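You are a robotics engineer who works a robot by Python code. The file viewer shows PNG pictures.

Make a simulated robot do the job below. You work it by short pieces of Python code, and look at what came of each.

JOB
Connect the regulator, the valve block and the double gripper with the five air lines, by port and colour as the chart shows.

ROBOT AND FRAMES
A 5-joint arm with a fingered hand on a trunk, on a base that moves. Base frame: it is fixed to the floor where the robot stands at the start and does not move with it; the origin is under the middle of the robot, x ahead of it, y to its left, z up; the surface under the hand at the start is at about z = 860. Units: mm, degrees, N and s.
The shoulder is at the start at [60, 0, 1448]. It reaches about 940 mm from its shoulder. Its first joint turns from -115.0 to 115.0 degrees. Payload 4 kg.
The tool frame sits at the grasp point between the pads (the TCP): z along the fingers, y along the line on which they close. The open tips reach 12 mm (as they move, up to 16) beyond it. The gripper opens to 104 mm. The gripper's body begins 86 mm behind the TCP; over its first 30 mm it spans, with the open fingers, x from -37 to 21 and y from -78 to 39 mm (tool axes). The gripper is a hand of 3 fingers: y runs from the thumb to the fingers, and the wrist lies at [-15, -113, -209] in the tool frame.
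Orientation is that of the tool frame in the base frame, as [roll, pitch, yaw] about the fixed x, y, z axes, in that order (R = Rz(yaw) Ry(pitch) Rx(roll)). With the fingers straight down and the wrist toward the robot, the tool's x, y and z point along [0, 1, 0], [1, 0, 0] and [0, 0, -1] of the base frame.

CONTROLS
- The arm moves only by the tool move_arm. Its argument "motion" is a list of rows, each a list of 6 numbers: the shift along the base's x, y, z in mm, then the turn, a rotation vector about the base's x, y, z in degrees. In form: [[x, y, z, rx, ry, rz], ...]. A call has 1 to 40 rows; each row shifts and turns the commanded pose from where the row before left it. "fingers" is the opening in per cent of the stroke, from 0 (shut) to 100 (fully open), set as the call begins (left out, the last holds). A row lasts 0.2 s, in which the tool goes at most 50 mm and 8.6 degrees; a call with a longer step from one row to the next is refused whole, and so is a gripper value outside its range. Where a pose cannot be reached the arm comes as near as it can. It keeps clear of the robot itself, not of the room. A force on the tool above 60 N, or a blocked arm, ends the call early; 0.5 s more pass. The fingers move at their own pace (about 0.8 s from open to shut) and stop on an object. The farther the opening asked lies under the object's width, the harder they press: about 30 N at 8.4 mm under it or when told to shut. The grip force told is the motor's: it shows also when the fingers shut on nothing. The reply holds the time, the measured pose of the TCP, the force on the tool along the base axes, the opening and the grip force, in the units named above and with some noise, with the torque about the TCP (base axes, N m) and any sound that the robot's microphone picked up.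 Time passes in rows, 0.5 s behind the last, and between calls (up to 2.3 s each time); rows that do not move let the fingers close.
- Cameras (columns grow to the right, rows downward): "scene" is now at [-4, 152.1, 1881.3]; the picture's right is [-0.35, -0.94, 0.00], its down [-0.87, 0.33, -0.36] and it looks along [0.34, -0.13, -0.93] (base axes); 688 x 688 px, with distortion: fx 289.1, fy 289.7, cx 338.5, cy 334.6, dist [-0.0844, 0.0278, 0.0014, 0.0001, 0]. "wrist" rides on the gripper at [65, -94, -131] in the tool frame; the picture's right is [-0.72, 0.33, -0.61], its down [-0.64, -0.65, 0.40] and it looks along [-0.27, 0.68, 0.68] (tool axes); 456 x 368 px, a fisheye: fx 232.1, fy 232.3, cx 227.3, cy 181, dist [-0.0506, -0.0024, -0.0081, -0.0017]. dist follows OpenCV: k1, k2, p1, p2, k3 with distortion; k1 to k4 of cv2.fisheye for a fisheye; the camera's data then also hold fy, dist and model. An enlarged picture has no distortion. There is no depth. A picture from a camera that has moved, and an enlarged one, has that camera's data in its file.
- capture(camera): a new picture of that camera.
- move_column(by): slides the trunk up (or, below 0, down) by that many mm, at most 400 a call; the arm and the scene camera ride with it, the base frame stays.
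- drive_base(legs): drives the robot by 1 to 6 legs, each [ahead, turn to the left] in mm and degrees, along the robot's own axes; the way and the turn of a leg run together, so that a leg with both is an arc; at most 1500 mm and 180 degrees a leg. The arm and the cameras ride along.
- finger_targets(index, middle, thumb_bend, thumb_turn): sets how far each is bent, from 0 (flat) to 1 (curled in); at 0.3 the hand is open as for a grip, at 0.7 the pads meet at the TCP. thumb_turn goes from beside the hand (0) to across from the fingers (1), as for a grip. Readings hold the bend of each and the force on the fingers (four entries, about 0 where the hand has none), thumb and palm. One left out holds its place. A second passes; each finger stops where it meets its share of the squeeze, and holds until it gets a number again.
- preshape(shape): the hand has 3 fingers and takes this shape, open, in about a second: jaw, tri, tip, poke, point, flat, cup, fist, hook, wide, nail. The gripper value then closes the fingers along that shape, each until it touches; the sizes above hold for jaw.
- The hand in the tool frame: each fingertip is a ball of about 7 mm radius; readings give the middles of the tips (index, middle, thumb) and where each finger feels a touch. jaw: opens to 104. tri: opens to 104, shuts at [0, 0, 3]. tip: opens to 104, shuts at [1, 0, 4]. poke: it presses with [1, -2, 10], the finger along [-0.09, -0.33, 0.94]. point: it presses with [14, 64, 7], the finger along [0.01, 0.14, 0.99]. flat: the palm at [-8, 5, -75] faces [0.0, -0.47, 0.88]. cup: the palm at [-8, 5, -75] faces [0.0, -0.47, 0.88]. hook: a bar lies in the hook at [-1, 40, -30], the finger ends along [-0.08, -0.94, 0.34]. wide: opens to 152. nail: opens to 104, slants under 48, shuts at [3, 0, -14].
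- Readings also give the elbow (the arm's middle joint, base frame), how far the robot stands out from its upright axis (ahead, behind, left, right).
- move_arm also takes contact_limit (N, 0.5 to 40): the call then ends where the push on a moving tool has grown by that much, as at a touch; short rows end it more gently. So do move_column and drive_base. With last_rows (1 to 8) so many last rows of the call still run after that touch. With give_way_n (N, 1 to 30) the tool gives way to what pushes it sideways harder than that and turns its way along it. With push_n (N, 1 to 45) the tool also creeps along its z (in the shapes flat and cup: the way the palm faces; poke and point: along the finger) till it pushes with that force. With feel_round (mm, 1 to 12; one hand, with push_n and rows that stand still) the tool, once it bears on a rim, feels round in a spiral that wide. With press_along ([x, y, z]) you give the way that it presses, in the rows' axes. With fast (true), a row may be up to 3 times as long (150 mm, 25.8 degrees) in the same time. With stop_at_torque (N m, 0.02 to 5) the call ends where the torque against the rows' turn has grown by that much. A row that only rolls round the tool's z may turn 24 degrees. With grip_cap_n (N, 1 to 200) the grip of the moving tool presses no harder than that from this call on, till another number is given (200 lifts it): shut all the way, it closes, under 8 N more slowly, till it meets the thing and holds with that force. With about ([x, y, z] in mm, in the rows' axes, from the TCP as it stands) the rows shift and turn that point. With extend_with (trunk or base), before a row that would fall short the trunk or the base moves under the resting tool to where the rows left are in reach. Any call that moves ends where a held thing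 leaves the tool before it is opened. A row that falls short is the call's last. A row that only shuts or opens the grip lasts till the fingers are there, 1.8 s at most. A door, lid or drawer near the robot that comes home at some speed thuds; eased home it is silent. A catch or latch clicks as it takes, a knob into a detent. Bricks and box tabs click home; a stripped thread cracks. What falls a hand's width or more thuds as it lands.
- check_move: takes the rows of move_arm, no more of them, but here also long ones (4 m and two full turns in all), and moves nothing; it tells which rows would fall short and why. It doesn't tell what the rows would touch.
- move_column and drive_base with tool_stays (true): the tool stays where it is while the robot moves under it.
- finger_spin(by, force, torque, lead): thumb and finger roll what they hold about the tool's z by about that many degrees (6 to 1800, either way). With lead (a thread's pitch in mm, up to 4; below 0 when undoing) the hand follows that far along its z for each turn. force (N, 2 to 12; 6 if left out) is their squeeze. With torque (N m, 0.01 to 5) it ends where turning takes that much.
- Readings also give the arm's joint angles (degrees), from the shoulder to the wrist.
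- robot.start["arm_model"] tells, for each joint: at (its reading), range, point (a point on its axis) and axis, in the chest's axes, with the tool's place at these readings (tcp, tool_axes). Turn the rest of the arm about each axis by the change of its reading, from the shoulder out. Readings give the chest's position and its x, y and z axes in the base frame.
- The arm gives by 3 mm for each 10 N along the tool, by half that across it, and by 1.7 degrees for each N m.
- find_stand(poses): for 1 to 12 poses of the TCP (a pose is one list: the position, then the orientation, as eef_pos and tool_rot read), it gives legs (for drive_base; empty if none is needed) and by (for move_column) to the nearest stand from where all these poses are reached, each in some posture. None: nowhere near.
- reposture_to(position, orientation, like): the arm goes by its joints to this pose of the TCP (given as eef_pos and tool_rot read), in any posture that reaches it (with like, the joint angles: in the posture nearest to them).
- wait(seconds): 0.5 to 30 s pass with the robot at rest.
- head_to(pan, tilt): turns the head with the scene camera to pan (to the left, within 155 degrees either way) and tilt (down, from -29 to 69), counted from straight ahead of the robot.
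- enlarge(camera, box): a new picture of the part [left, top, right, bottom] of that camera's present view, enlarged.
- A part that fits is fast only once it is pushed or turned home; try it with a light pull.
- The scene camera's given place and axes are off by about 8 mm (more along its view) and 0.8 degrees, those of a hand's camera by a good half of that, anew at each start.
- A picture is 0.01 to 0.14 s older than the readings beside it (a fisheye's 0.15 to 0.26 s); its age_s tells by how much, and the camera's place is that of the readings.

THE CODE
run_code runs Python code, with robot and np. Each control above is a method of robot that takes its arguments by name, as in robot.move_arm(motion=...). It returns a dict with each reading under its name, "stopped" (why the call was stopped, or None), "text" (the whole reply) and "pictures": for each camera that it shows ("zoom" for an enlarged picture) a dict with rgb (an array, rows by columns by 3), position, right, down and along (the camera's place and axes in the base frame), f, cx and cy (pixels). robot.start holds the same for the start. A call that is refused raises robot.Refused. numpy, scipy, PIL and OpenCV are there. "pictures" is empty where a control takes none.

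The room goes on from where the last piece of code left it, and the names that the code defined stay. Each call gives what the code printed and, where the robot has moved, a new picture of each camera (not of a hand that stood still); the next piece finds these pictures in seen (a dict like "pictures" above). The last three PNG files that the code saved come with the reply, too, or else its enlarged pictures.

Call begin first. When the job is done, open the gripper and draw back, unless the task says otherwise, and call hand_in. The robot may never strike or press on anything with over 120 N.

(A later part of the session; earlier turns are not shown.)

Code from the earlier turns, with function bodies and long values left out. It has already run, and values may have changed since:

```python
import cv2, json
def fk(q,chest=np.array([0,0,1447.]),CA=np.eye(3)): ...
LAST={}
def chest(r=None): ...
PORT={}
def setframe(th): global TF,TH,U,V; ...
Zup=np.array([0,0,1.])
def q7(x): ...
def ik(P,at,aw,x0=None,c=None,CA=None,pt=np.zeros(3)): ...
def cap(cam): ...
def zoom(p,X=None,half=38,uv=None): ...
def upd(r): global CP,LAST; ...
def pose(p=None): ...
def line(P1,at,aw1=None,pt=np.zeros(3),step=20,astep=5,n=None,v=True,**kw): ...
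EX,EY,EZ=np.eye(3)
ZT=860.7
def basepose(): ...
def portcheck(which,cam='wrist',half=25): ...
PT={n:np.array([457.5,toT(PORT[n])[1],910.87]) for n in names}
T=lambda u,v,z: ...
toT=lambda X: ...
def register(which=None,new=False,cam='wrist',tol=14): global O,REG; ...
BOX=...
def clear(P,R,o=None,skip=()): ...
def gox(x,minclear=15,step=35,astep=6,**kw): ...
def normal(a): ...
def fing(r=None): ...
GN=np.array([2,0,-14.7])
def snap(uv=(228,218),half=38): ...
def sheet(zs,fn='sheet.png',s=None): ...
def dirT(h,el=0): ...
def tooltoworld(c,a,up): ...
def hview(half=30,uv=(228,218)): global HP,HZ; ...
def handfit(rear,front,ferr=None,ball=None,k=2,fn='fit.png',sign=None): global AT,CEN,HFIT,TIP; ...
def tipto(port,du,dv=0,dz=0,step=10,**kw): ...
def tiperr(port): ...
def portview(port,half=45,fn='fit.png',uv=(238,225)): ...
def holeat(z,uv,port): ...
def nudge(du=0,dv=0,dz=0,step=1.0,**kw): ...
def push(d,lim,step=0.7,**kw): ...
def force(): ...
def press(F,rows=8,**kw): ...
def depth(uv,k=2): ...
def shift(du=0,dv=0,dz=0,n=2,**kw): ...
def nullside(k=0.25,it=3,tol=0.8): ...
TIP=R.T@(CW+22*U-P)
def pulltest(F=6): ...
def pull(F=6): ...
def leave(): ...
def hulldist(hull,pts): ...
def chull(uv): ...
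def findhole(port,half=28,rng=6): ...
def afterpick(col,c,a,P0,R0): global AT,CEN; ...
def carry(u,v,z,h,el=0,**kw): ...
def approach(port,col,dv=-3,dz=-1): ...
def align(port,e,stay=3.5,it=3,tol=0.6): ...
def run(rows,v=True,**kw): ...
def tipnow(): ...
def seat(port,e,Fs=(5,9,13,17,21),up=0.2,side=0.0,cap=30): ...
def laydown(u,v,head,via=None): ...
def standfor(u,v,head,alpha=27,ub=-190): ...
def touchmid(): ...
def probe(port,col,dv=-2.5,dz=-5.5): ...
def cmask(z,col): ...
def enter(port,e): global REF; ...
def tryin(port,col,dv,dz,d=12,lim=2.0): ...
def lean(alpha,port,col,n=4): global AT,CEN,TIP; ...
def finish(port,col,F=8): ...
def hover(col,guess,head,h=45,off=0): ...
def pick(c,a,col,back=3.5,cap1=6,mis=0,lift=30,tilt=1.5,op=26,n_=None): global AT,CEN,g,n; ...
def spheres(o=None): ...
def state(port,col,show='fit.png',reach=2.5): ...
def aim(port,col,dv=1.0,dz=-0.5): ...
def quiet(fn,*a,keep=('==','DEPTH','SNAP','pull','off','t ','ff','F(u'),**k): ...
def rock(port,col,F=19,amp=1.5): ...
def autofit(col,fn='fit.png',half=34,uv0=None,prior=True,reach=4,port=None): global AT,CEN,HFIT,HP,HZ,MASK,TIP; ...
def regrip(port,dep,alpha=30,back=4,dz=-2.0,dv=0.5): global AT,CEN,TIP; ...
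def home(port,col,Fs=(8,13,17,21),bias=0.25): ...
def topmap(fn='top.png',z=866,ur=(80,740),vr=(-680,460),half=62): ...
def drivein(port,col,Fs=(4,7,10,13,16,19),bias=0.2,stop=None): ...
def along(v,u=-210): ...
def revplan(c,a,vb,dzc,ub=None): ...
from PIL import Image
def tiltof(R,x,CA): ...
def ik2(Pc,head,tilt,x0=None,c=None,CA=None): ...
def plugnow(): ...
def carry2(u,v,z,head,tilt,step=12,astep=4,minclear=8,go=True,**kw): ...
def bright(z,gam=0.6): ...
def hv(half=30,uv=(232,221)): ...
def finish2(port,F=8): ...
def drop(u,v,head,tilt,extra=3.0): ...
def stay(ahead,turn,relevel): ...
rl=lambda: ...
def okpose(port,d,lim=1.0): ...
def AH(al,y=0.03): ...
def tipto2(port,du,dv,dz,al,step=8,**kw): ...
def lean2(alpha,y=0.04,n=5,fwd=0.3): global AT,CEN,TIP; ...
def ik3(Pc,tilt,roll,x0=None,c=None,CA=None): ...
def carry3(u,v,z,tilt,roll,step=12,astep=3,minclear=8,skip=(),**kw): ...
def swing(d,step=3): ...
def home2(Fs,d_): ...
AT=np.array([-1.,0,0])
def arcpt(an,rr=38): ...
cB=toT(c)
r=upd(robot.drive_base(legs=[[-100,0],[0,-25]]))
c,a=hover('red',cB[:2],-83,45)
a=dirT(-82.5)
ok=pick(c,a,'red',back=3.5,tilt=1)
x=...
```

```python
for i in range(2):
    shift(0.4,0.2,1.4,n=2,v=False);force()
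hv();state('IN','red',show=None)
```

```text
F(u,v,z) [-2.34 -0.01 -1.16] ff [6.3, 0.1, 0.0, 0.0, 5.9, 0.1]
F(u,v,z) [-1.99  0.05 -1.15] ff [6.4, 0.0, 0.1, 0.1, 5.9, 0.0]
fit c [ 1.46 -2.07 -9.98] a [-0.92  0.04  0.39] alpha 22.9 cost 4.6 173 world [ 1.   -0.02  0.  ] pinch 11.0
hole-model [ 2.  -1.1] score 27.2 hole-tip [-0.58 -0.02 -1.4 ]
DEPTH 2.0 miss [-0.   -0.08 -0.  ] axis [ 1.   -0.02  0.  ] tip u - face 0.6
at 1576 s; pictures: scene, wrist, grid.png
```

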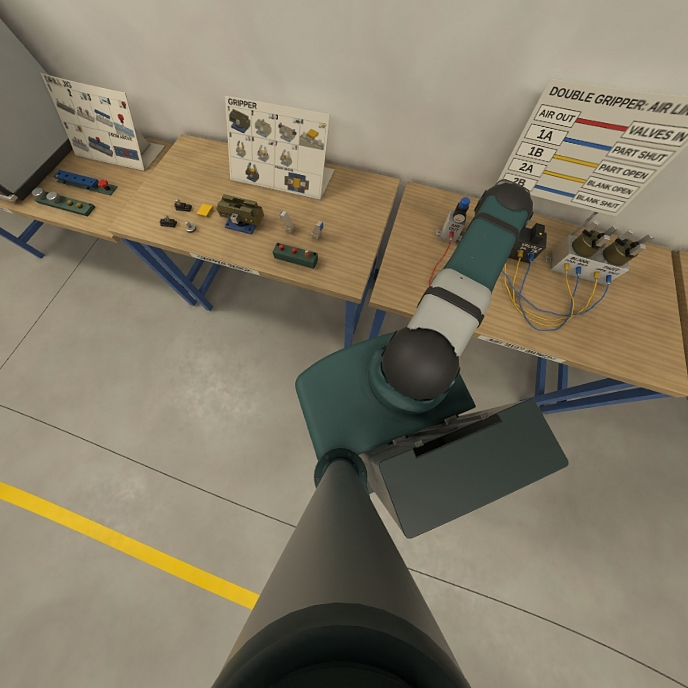

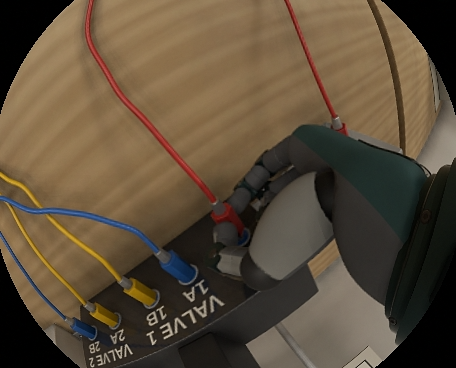

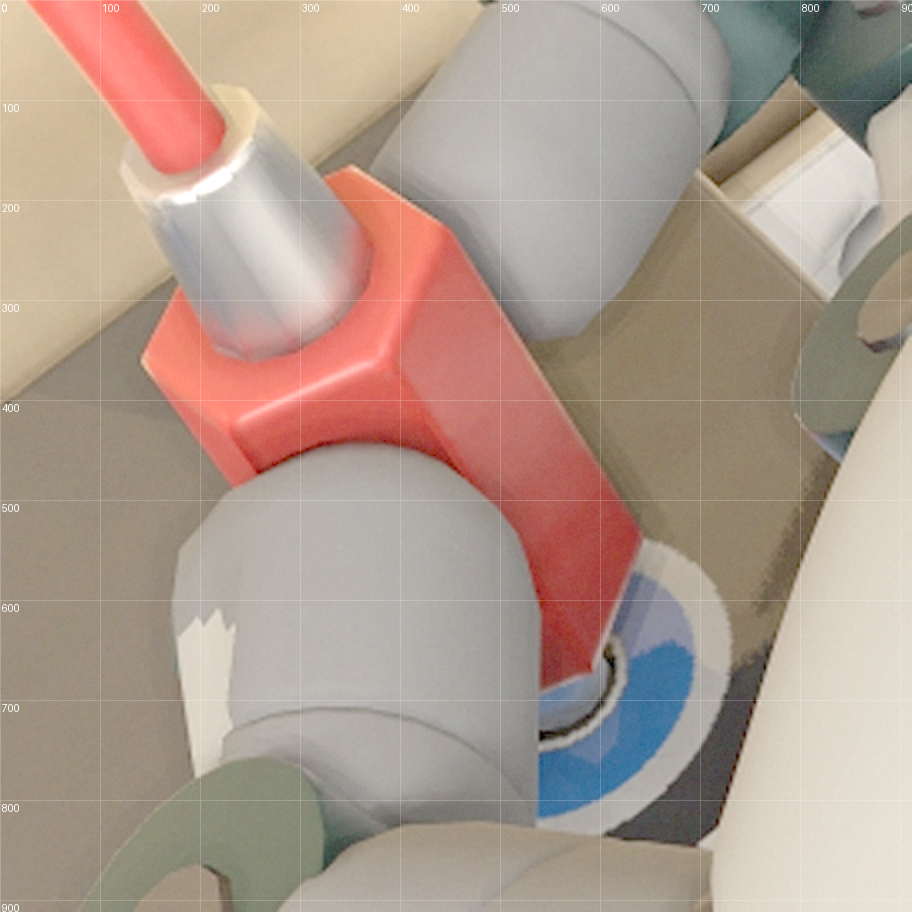

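```python
ok=home2((4,7),U-0.12*pose()[1][:,1]+0.05*Zup);hv();state('IN','red',show=None);okpose('IN',9)
```

```text
== F 4 f [-3.75  0.31 -2.7 ] tip [458.4  108.89 911.24] ff [15.5, 0.1, 0.1, 0.1, 13.9]
== F 7 f [-6.26 -0.13 -3.2 ] tip [461.51 108.42 911.52] ff [21.8, 0.0, 0.0, 0.0, 20.6]
fit c [  1.74  -1.98 -10.31] a [-0.92  0.05  0.38] alpha 22.6 cost 6.0 177 world [ 1.   -0.02  0.  ] pinch 10.0
hole-model [1.9 0.1] score 20.7 hole-tip [-3.56 -0.24 -0.42]
DEPTH 4.0 miss [-0.   -0.31 -0.01] axis [ 1.   -0.02  0.  ] tip u - face 3.6
depth 9 q [  53.   82.   52.   25. -118.] 0.0 clear (1.2, 'valve', 4)
at 1579 s; pictures: scene, wrist, grid.png
```

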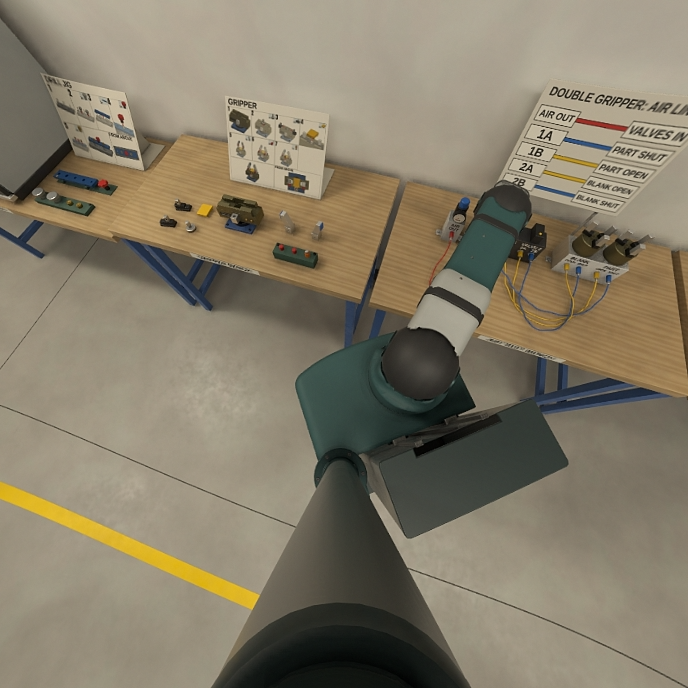

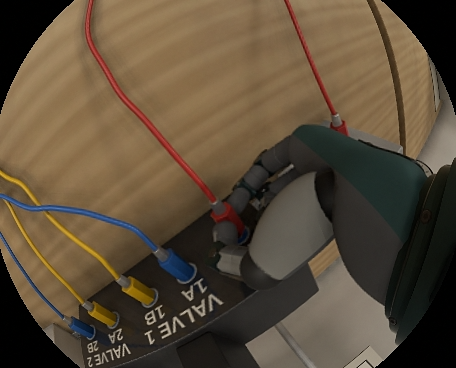

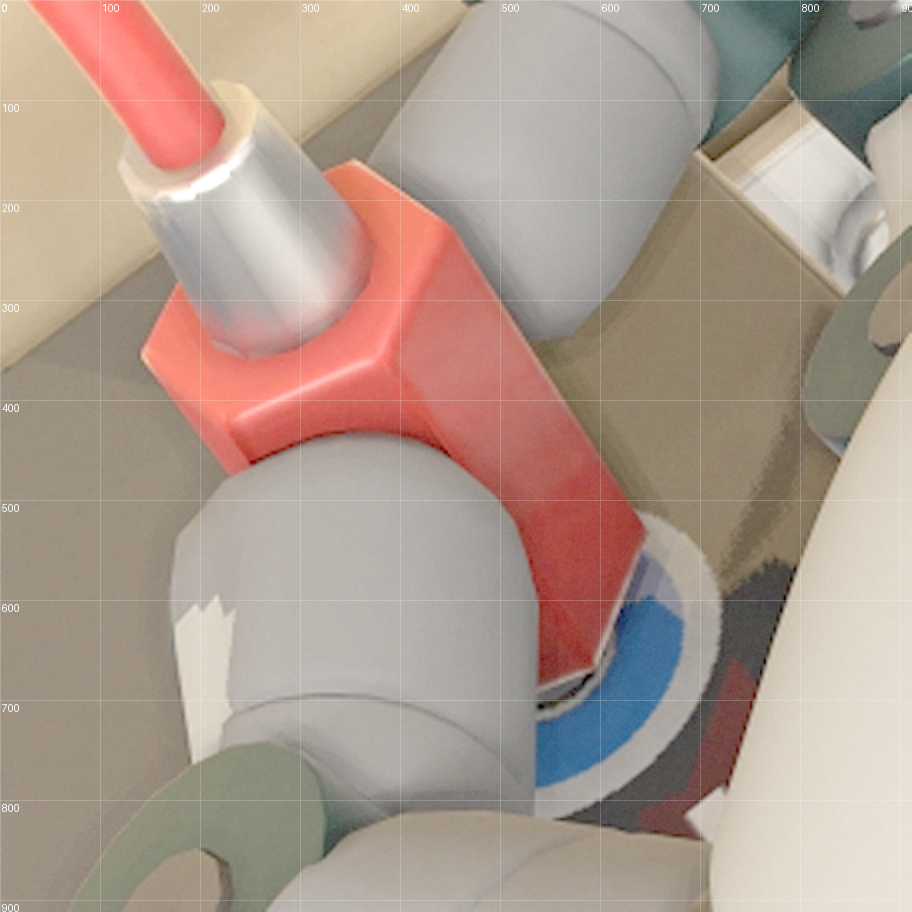

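```python
ok=home2((10,13,16,19),U-0.12*pose()[1][:,1]+0.05*Zup);hv()
if ok: finish2('IN')
```

```text
== F 10 f [-10.17   0.02  -4.6 ] tip [461.12 108.96 910.58] ff [28.2, 0.0, 0.0, 0.0, 27.1]
== F 13 f [-12.49   0.25  -4.6 ] tip [462.72 108.7  910.6 ] ff [29.2, 0.0, 0.1, 0.0, 27.6]
t 1584.1 T [450.81 103.63 903.08] F [-15.2    0.58  -5.1 ] open 7.4 grip 30.3  heard: snap
== F 16 f [-15.2    0.58  -5.1 ] tip [467.41 108.04 910.27] ff [29.4, 0.0, 0.0, 0.0, 27.4]
SNAP
F(u,v,z) [-1.21 -1.1  -5.53] ff [27.3, 0.0, 0.0, 0.1, 27.3, 0.0]
F(u,v,z) [-1.34 -0.04 -1.84] ff [26.0, 0.0, 0.0, 0.0, 26.9, 0.0]
F(u,v,z) [-3.79 -1.05 -0.7 ] ff [28.1, 0.1, 0.0, 0.0, 28.8, 0.0]
pull [ 7.83 -3.21 -2.8 ] [26.1, 0.1, 0.0, 0.0, 28.7] moved [-2.74 -1.28 -0.15]
F(u,v,z) [ 0.08  0.18 -0.5 ] ff [0.0, 0.1, 0.0, 0.0, 0.1, 0.0]
at 1599 s; pictures: scene, wrist, grid.png, fit.png
```

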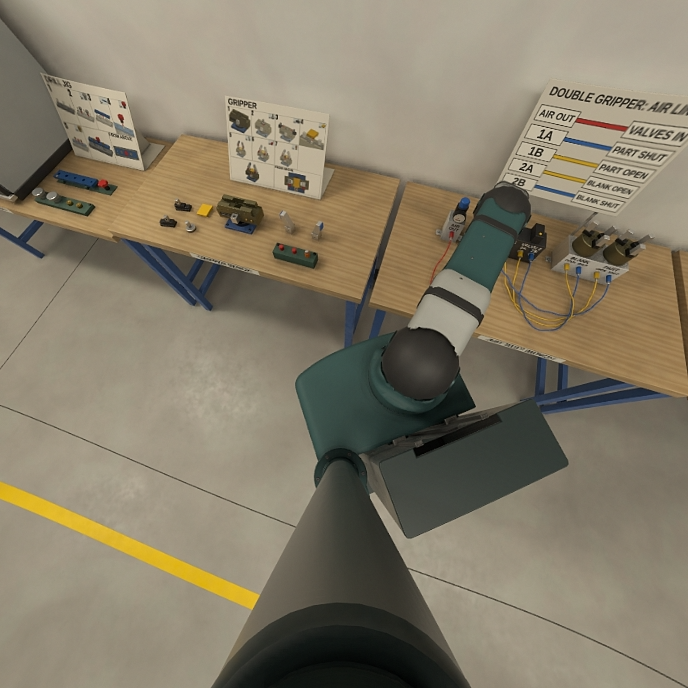

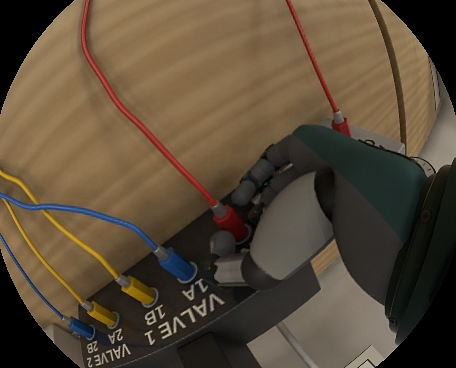

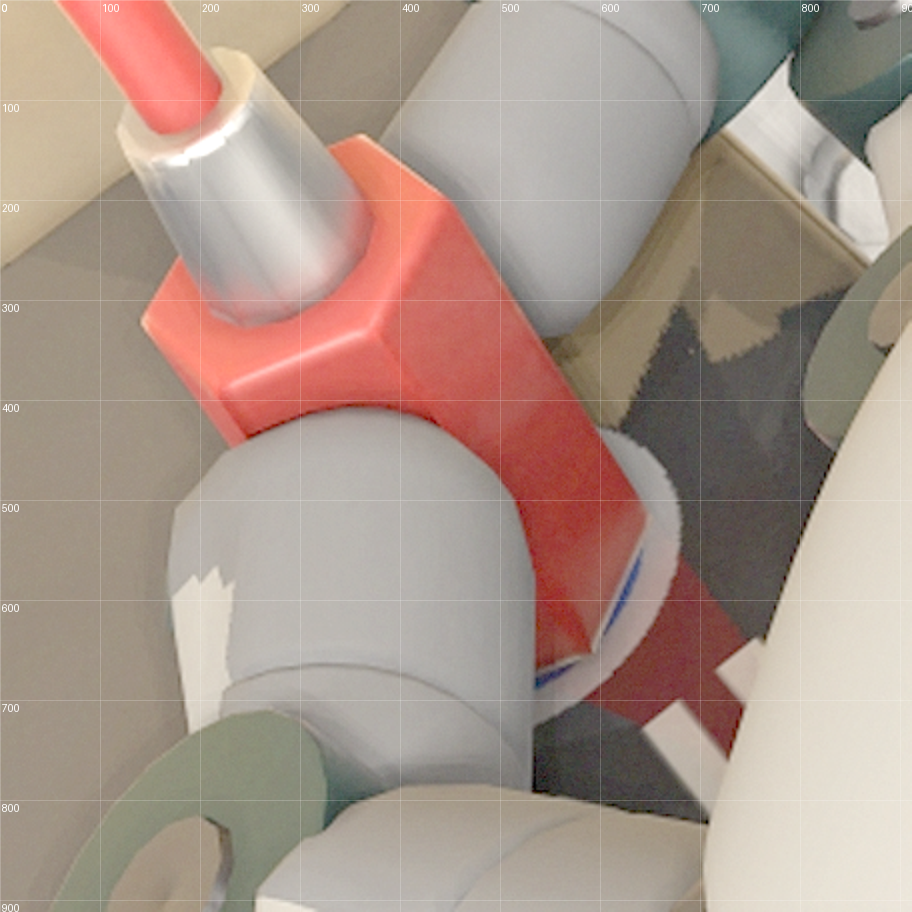

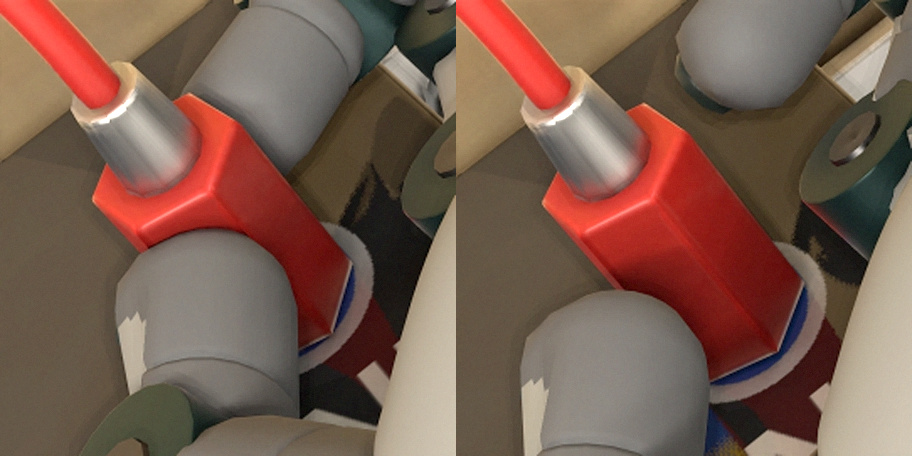

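```python
leave();BOX['pIN']=(422,457,99,115,903,919)
P,R=pose();line(P-80*U+30*Zup,AT,None,step=20,v=False)
r=upd(robot.move_column(by=float(1440-chest()[0][2])))
gox([50,52,124,-35,0],v=False,fingers=100);print(toT(pose()[0]))
r=upd(robot.drive_base(legs=[[-60,0]]));print(r['stopped'],np.round(basepose(),1))
gox([0,52,124,-35,0],v=False)
u0,v0,h0=basepose();want=np.degrees(np.arctan2(-60-v0,-270-u0));print(want,h0)
gox([-60,52,124,-35,0],v=False);print(toT(pose()[0]))
r=upd(robot.drive_base(legs=[[0,float(want-h0)],[float(np.hypot(-60-v0,-270-u0)),0],[0,float(10-want)]]));print(r['stopped'],np.round(basepose(),1),toT(pose()[0]))
upd(robot.wait(seconds=1));topmap()
S=cap('scene');Image.fromarray(zoom(S,T(600,-85,1230),half=100)['rgb']).save('chart.png')
```

```text
t 1602.1 T [384.85 129.59 997.94] F [ 0.25  0.14 -0.6 ] open 27.9 grip 0.2 
[ 247.41  234.55 1065.27]
None [-312.6  247.5   37.9]
-81.64969449458458 37.875652648426595
[-347.17  752.6  1066.56]
None [-273.7  -51.1    8.1] [ -49.84  404.29 1066.45]
at 1637 s; pictures: scene, wrist, top.png, chart.png
```

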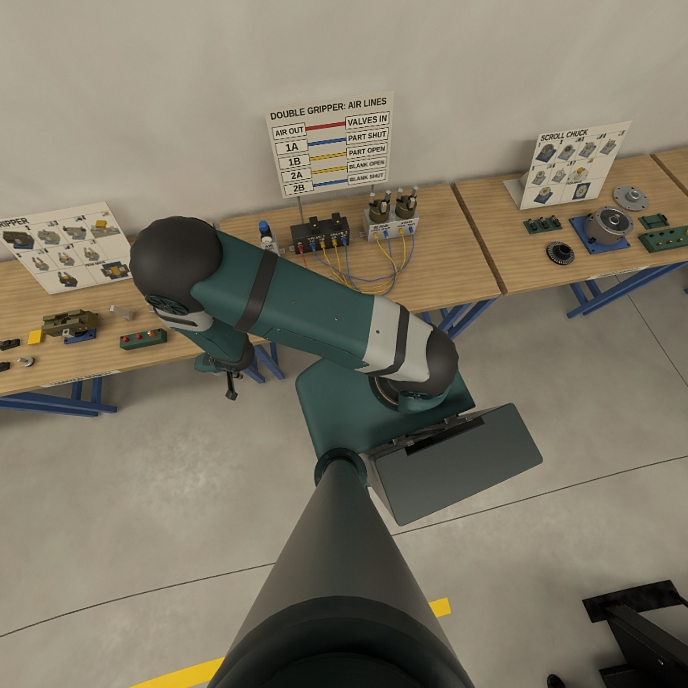

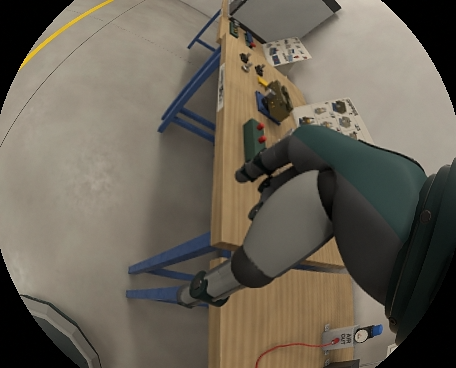

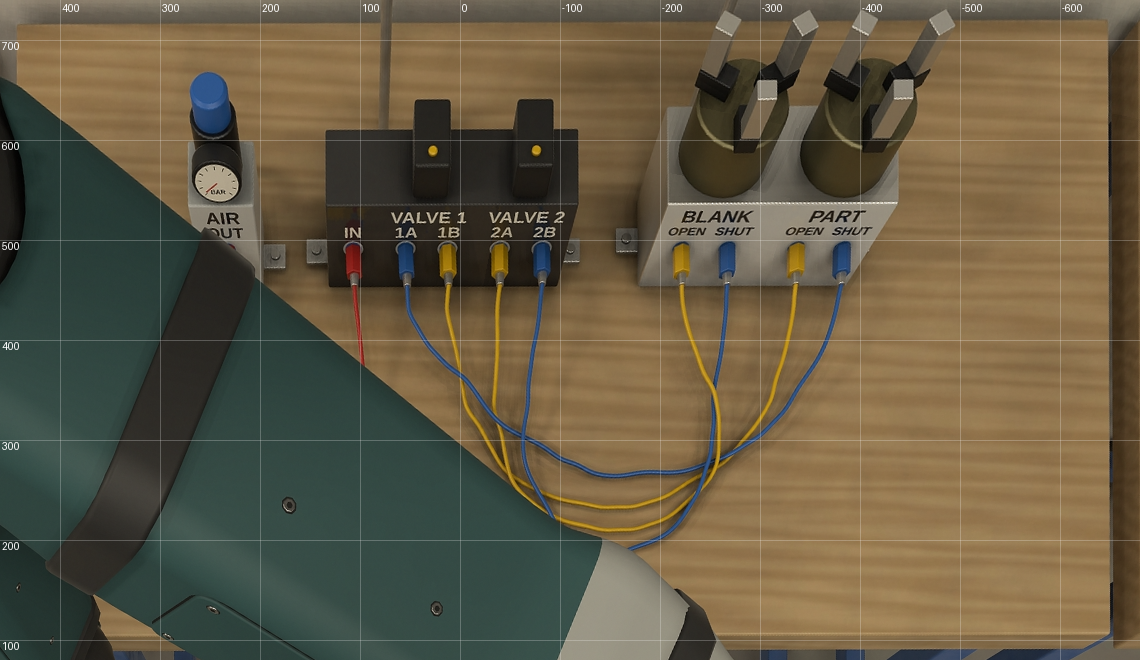

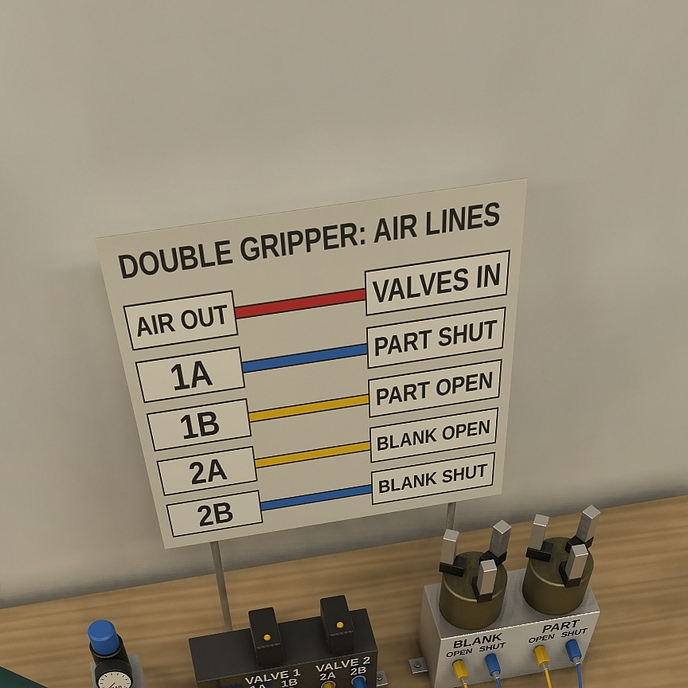

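```python
def seen_port(W,n,half=22): 
    return bright(zoom(W,T(445,PT[n][1],911),half=half),.85)
gox([-8,56,116,-35,0],v=False);upd(robot.wait(seconds=.5));W=cap('wrist')
zs=[seen_port(W,n) for n in ('AIR','IN','1A','1B','2A')]
gox([25,56,116,-35,0],v=False);upd(robot.wait(seconds=.5));W=cap('wrist')
zs+=[seen_port(W,n) for n in ('2B','BO','BS','PO','PS')]
Image.fromarray(np.vstack([np.hstack([cv2.resize(z['rgb'],(280,280),interpolation=cv2.INTER_AREA) for z in zs[i:i+5]]) for i in (0,5)])).save('ports.png')
gox([45,52,124,-35,0],v=False);upd(robot.wait(seconds=.5));W=cap('wrist')
gox([75,52,124,-35,0],v=False);upd(robot.wait(seconds=1))
S=cap('scene');sheet([zoom(S,T(300,-40,865),half=28),zoom(S,T(280,-230,865),half=28)],'cross.png',688)
topmap();print(toT(pose()[0]),LAST['opening'])
```

```text
[ -17.85 -470.67 1063.41] 96.4
at 1664 s; pictures: scene, wrist, ports.png, cross.png, top.png
```

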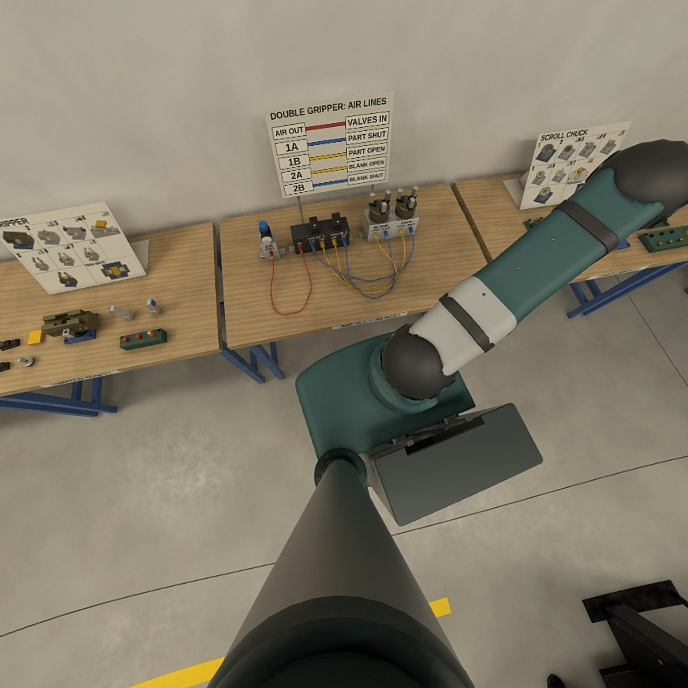

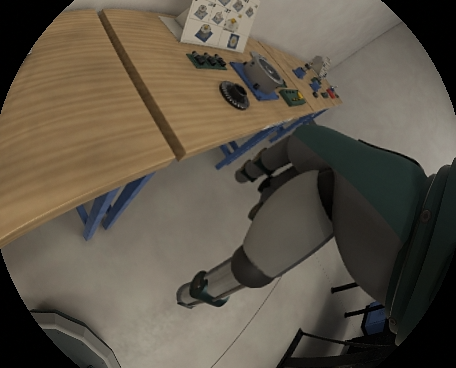

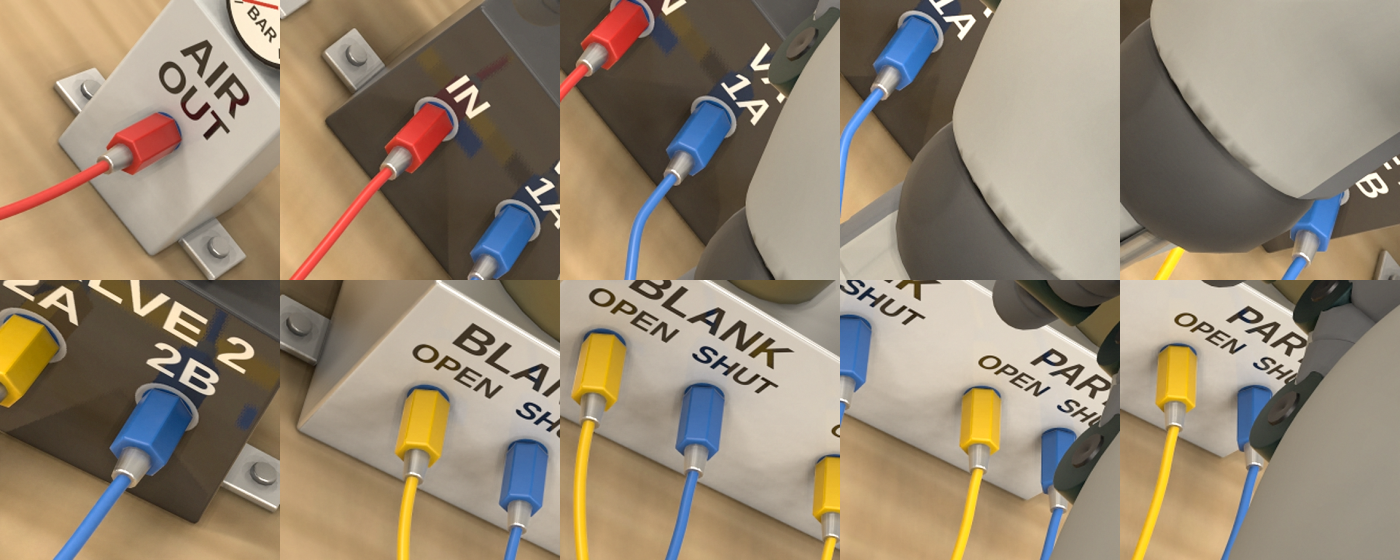

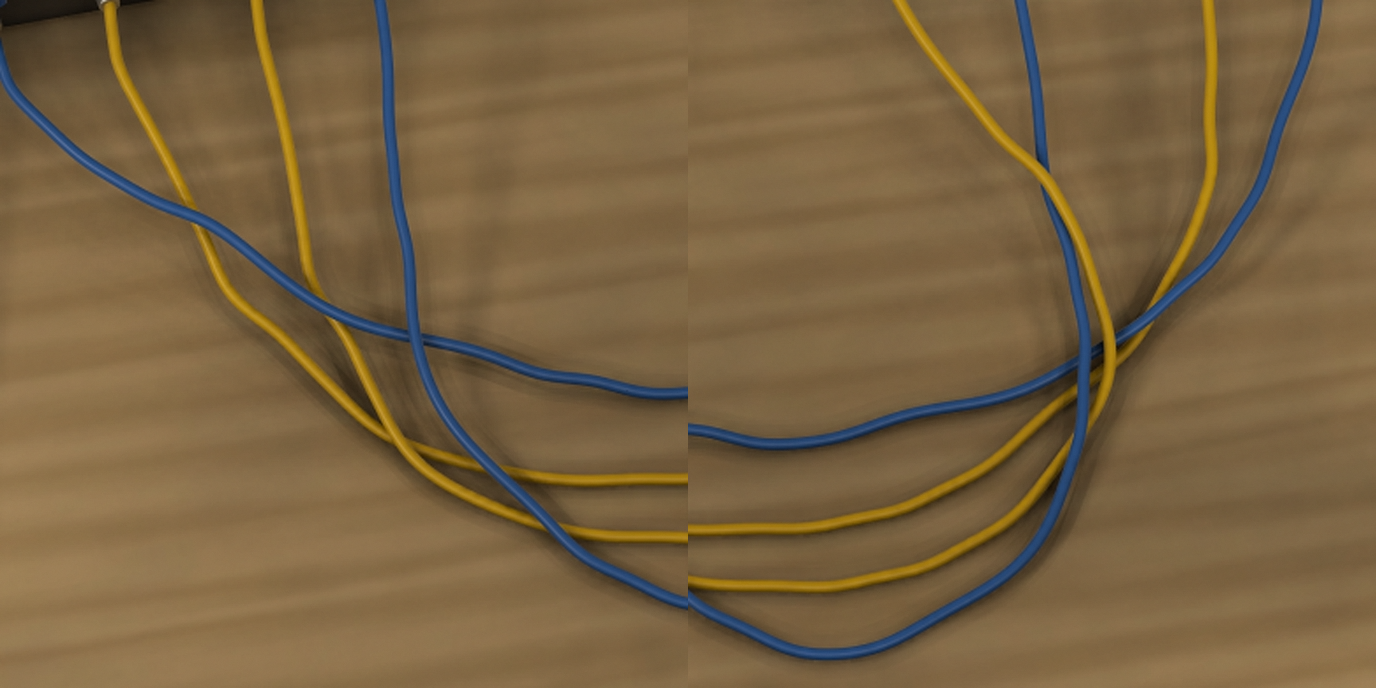

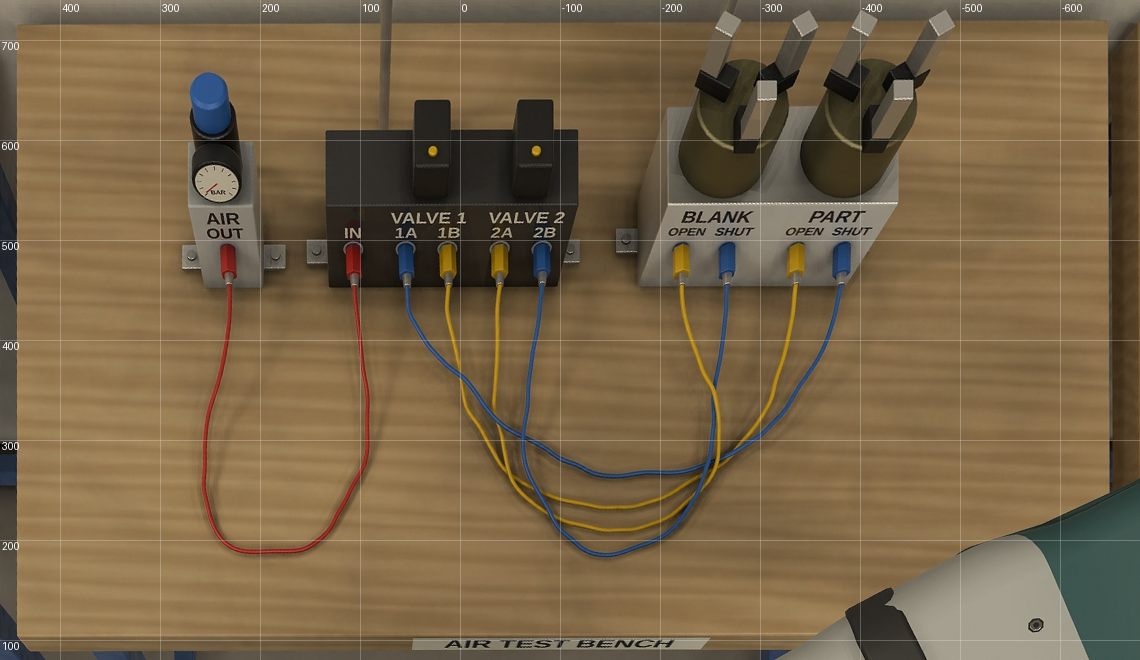

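Request:
hand_in()

```text
Handed in.
```

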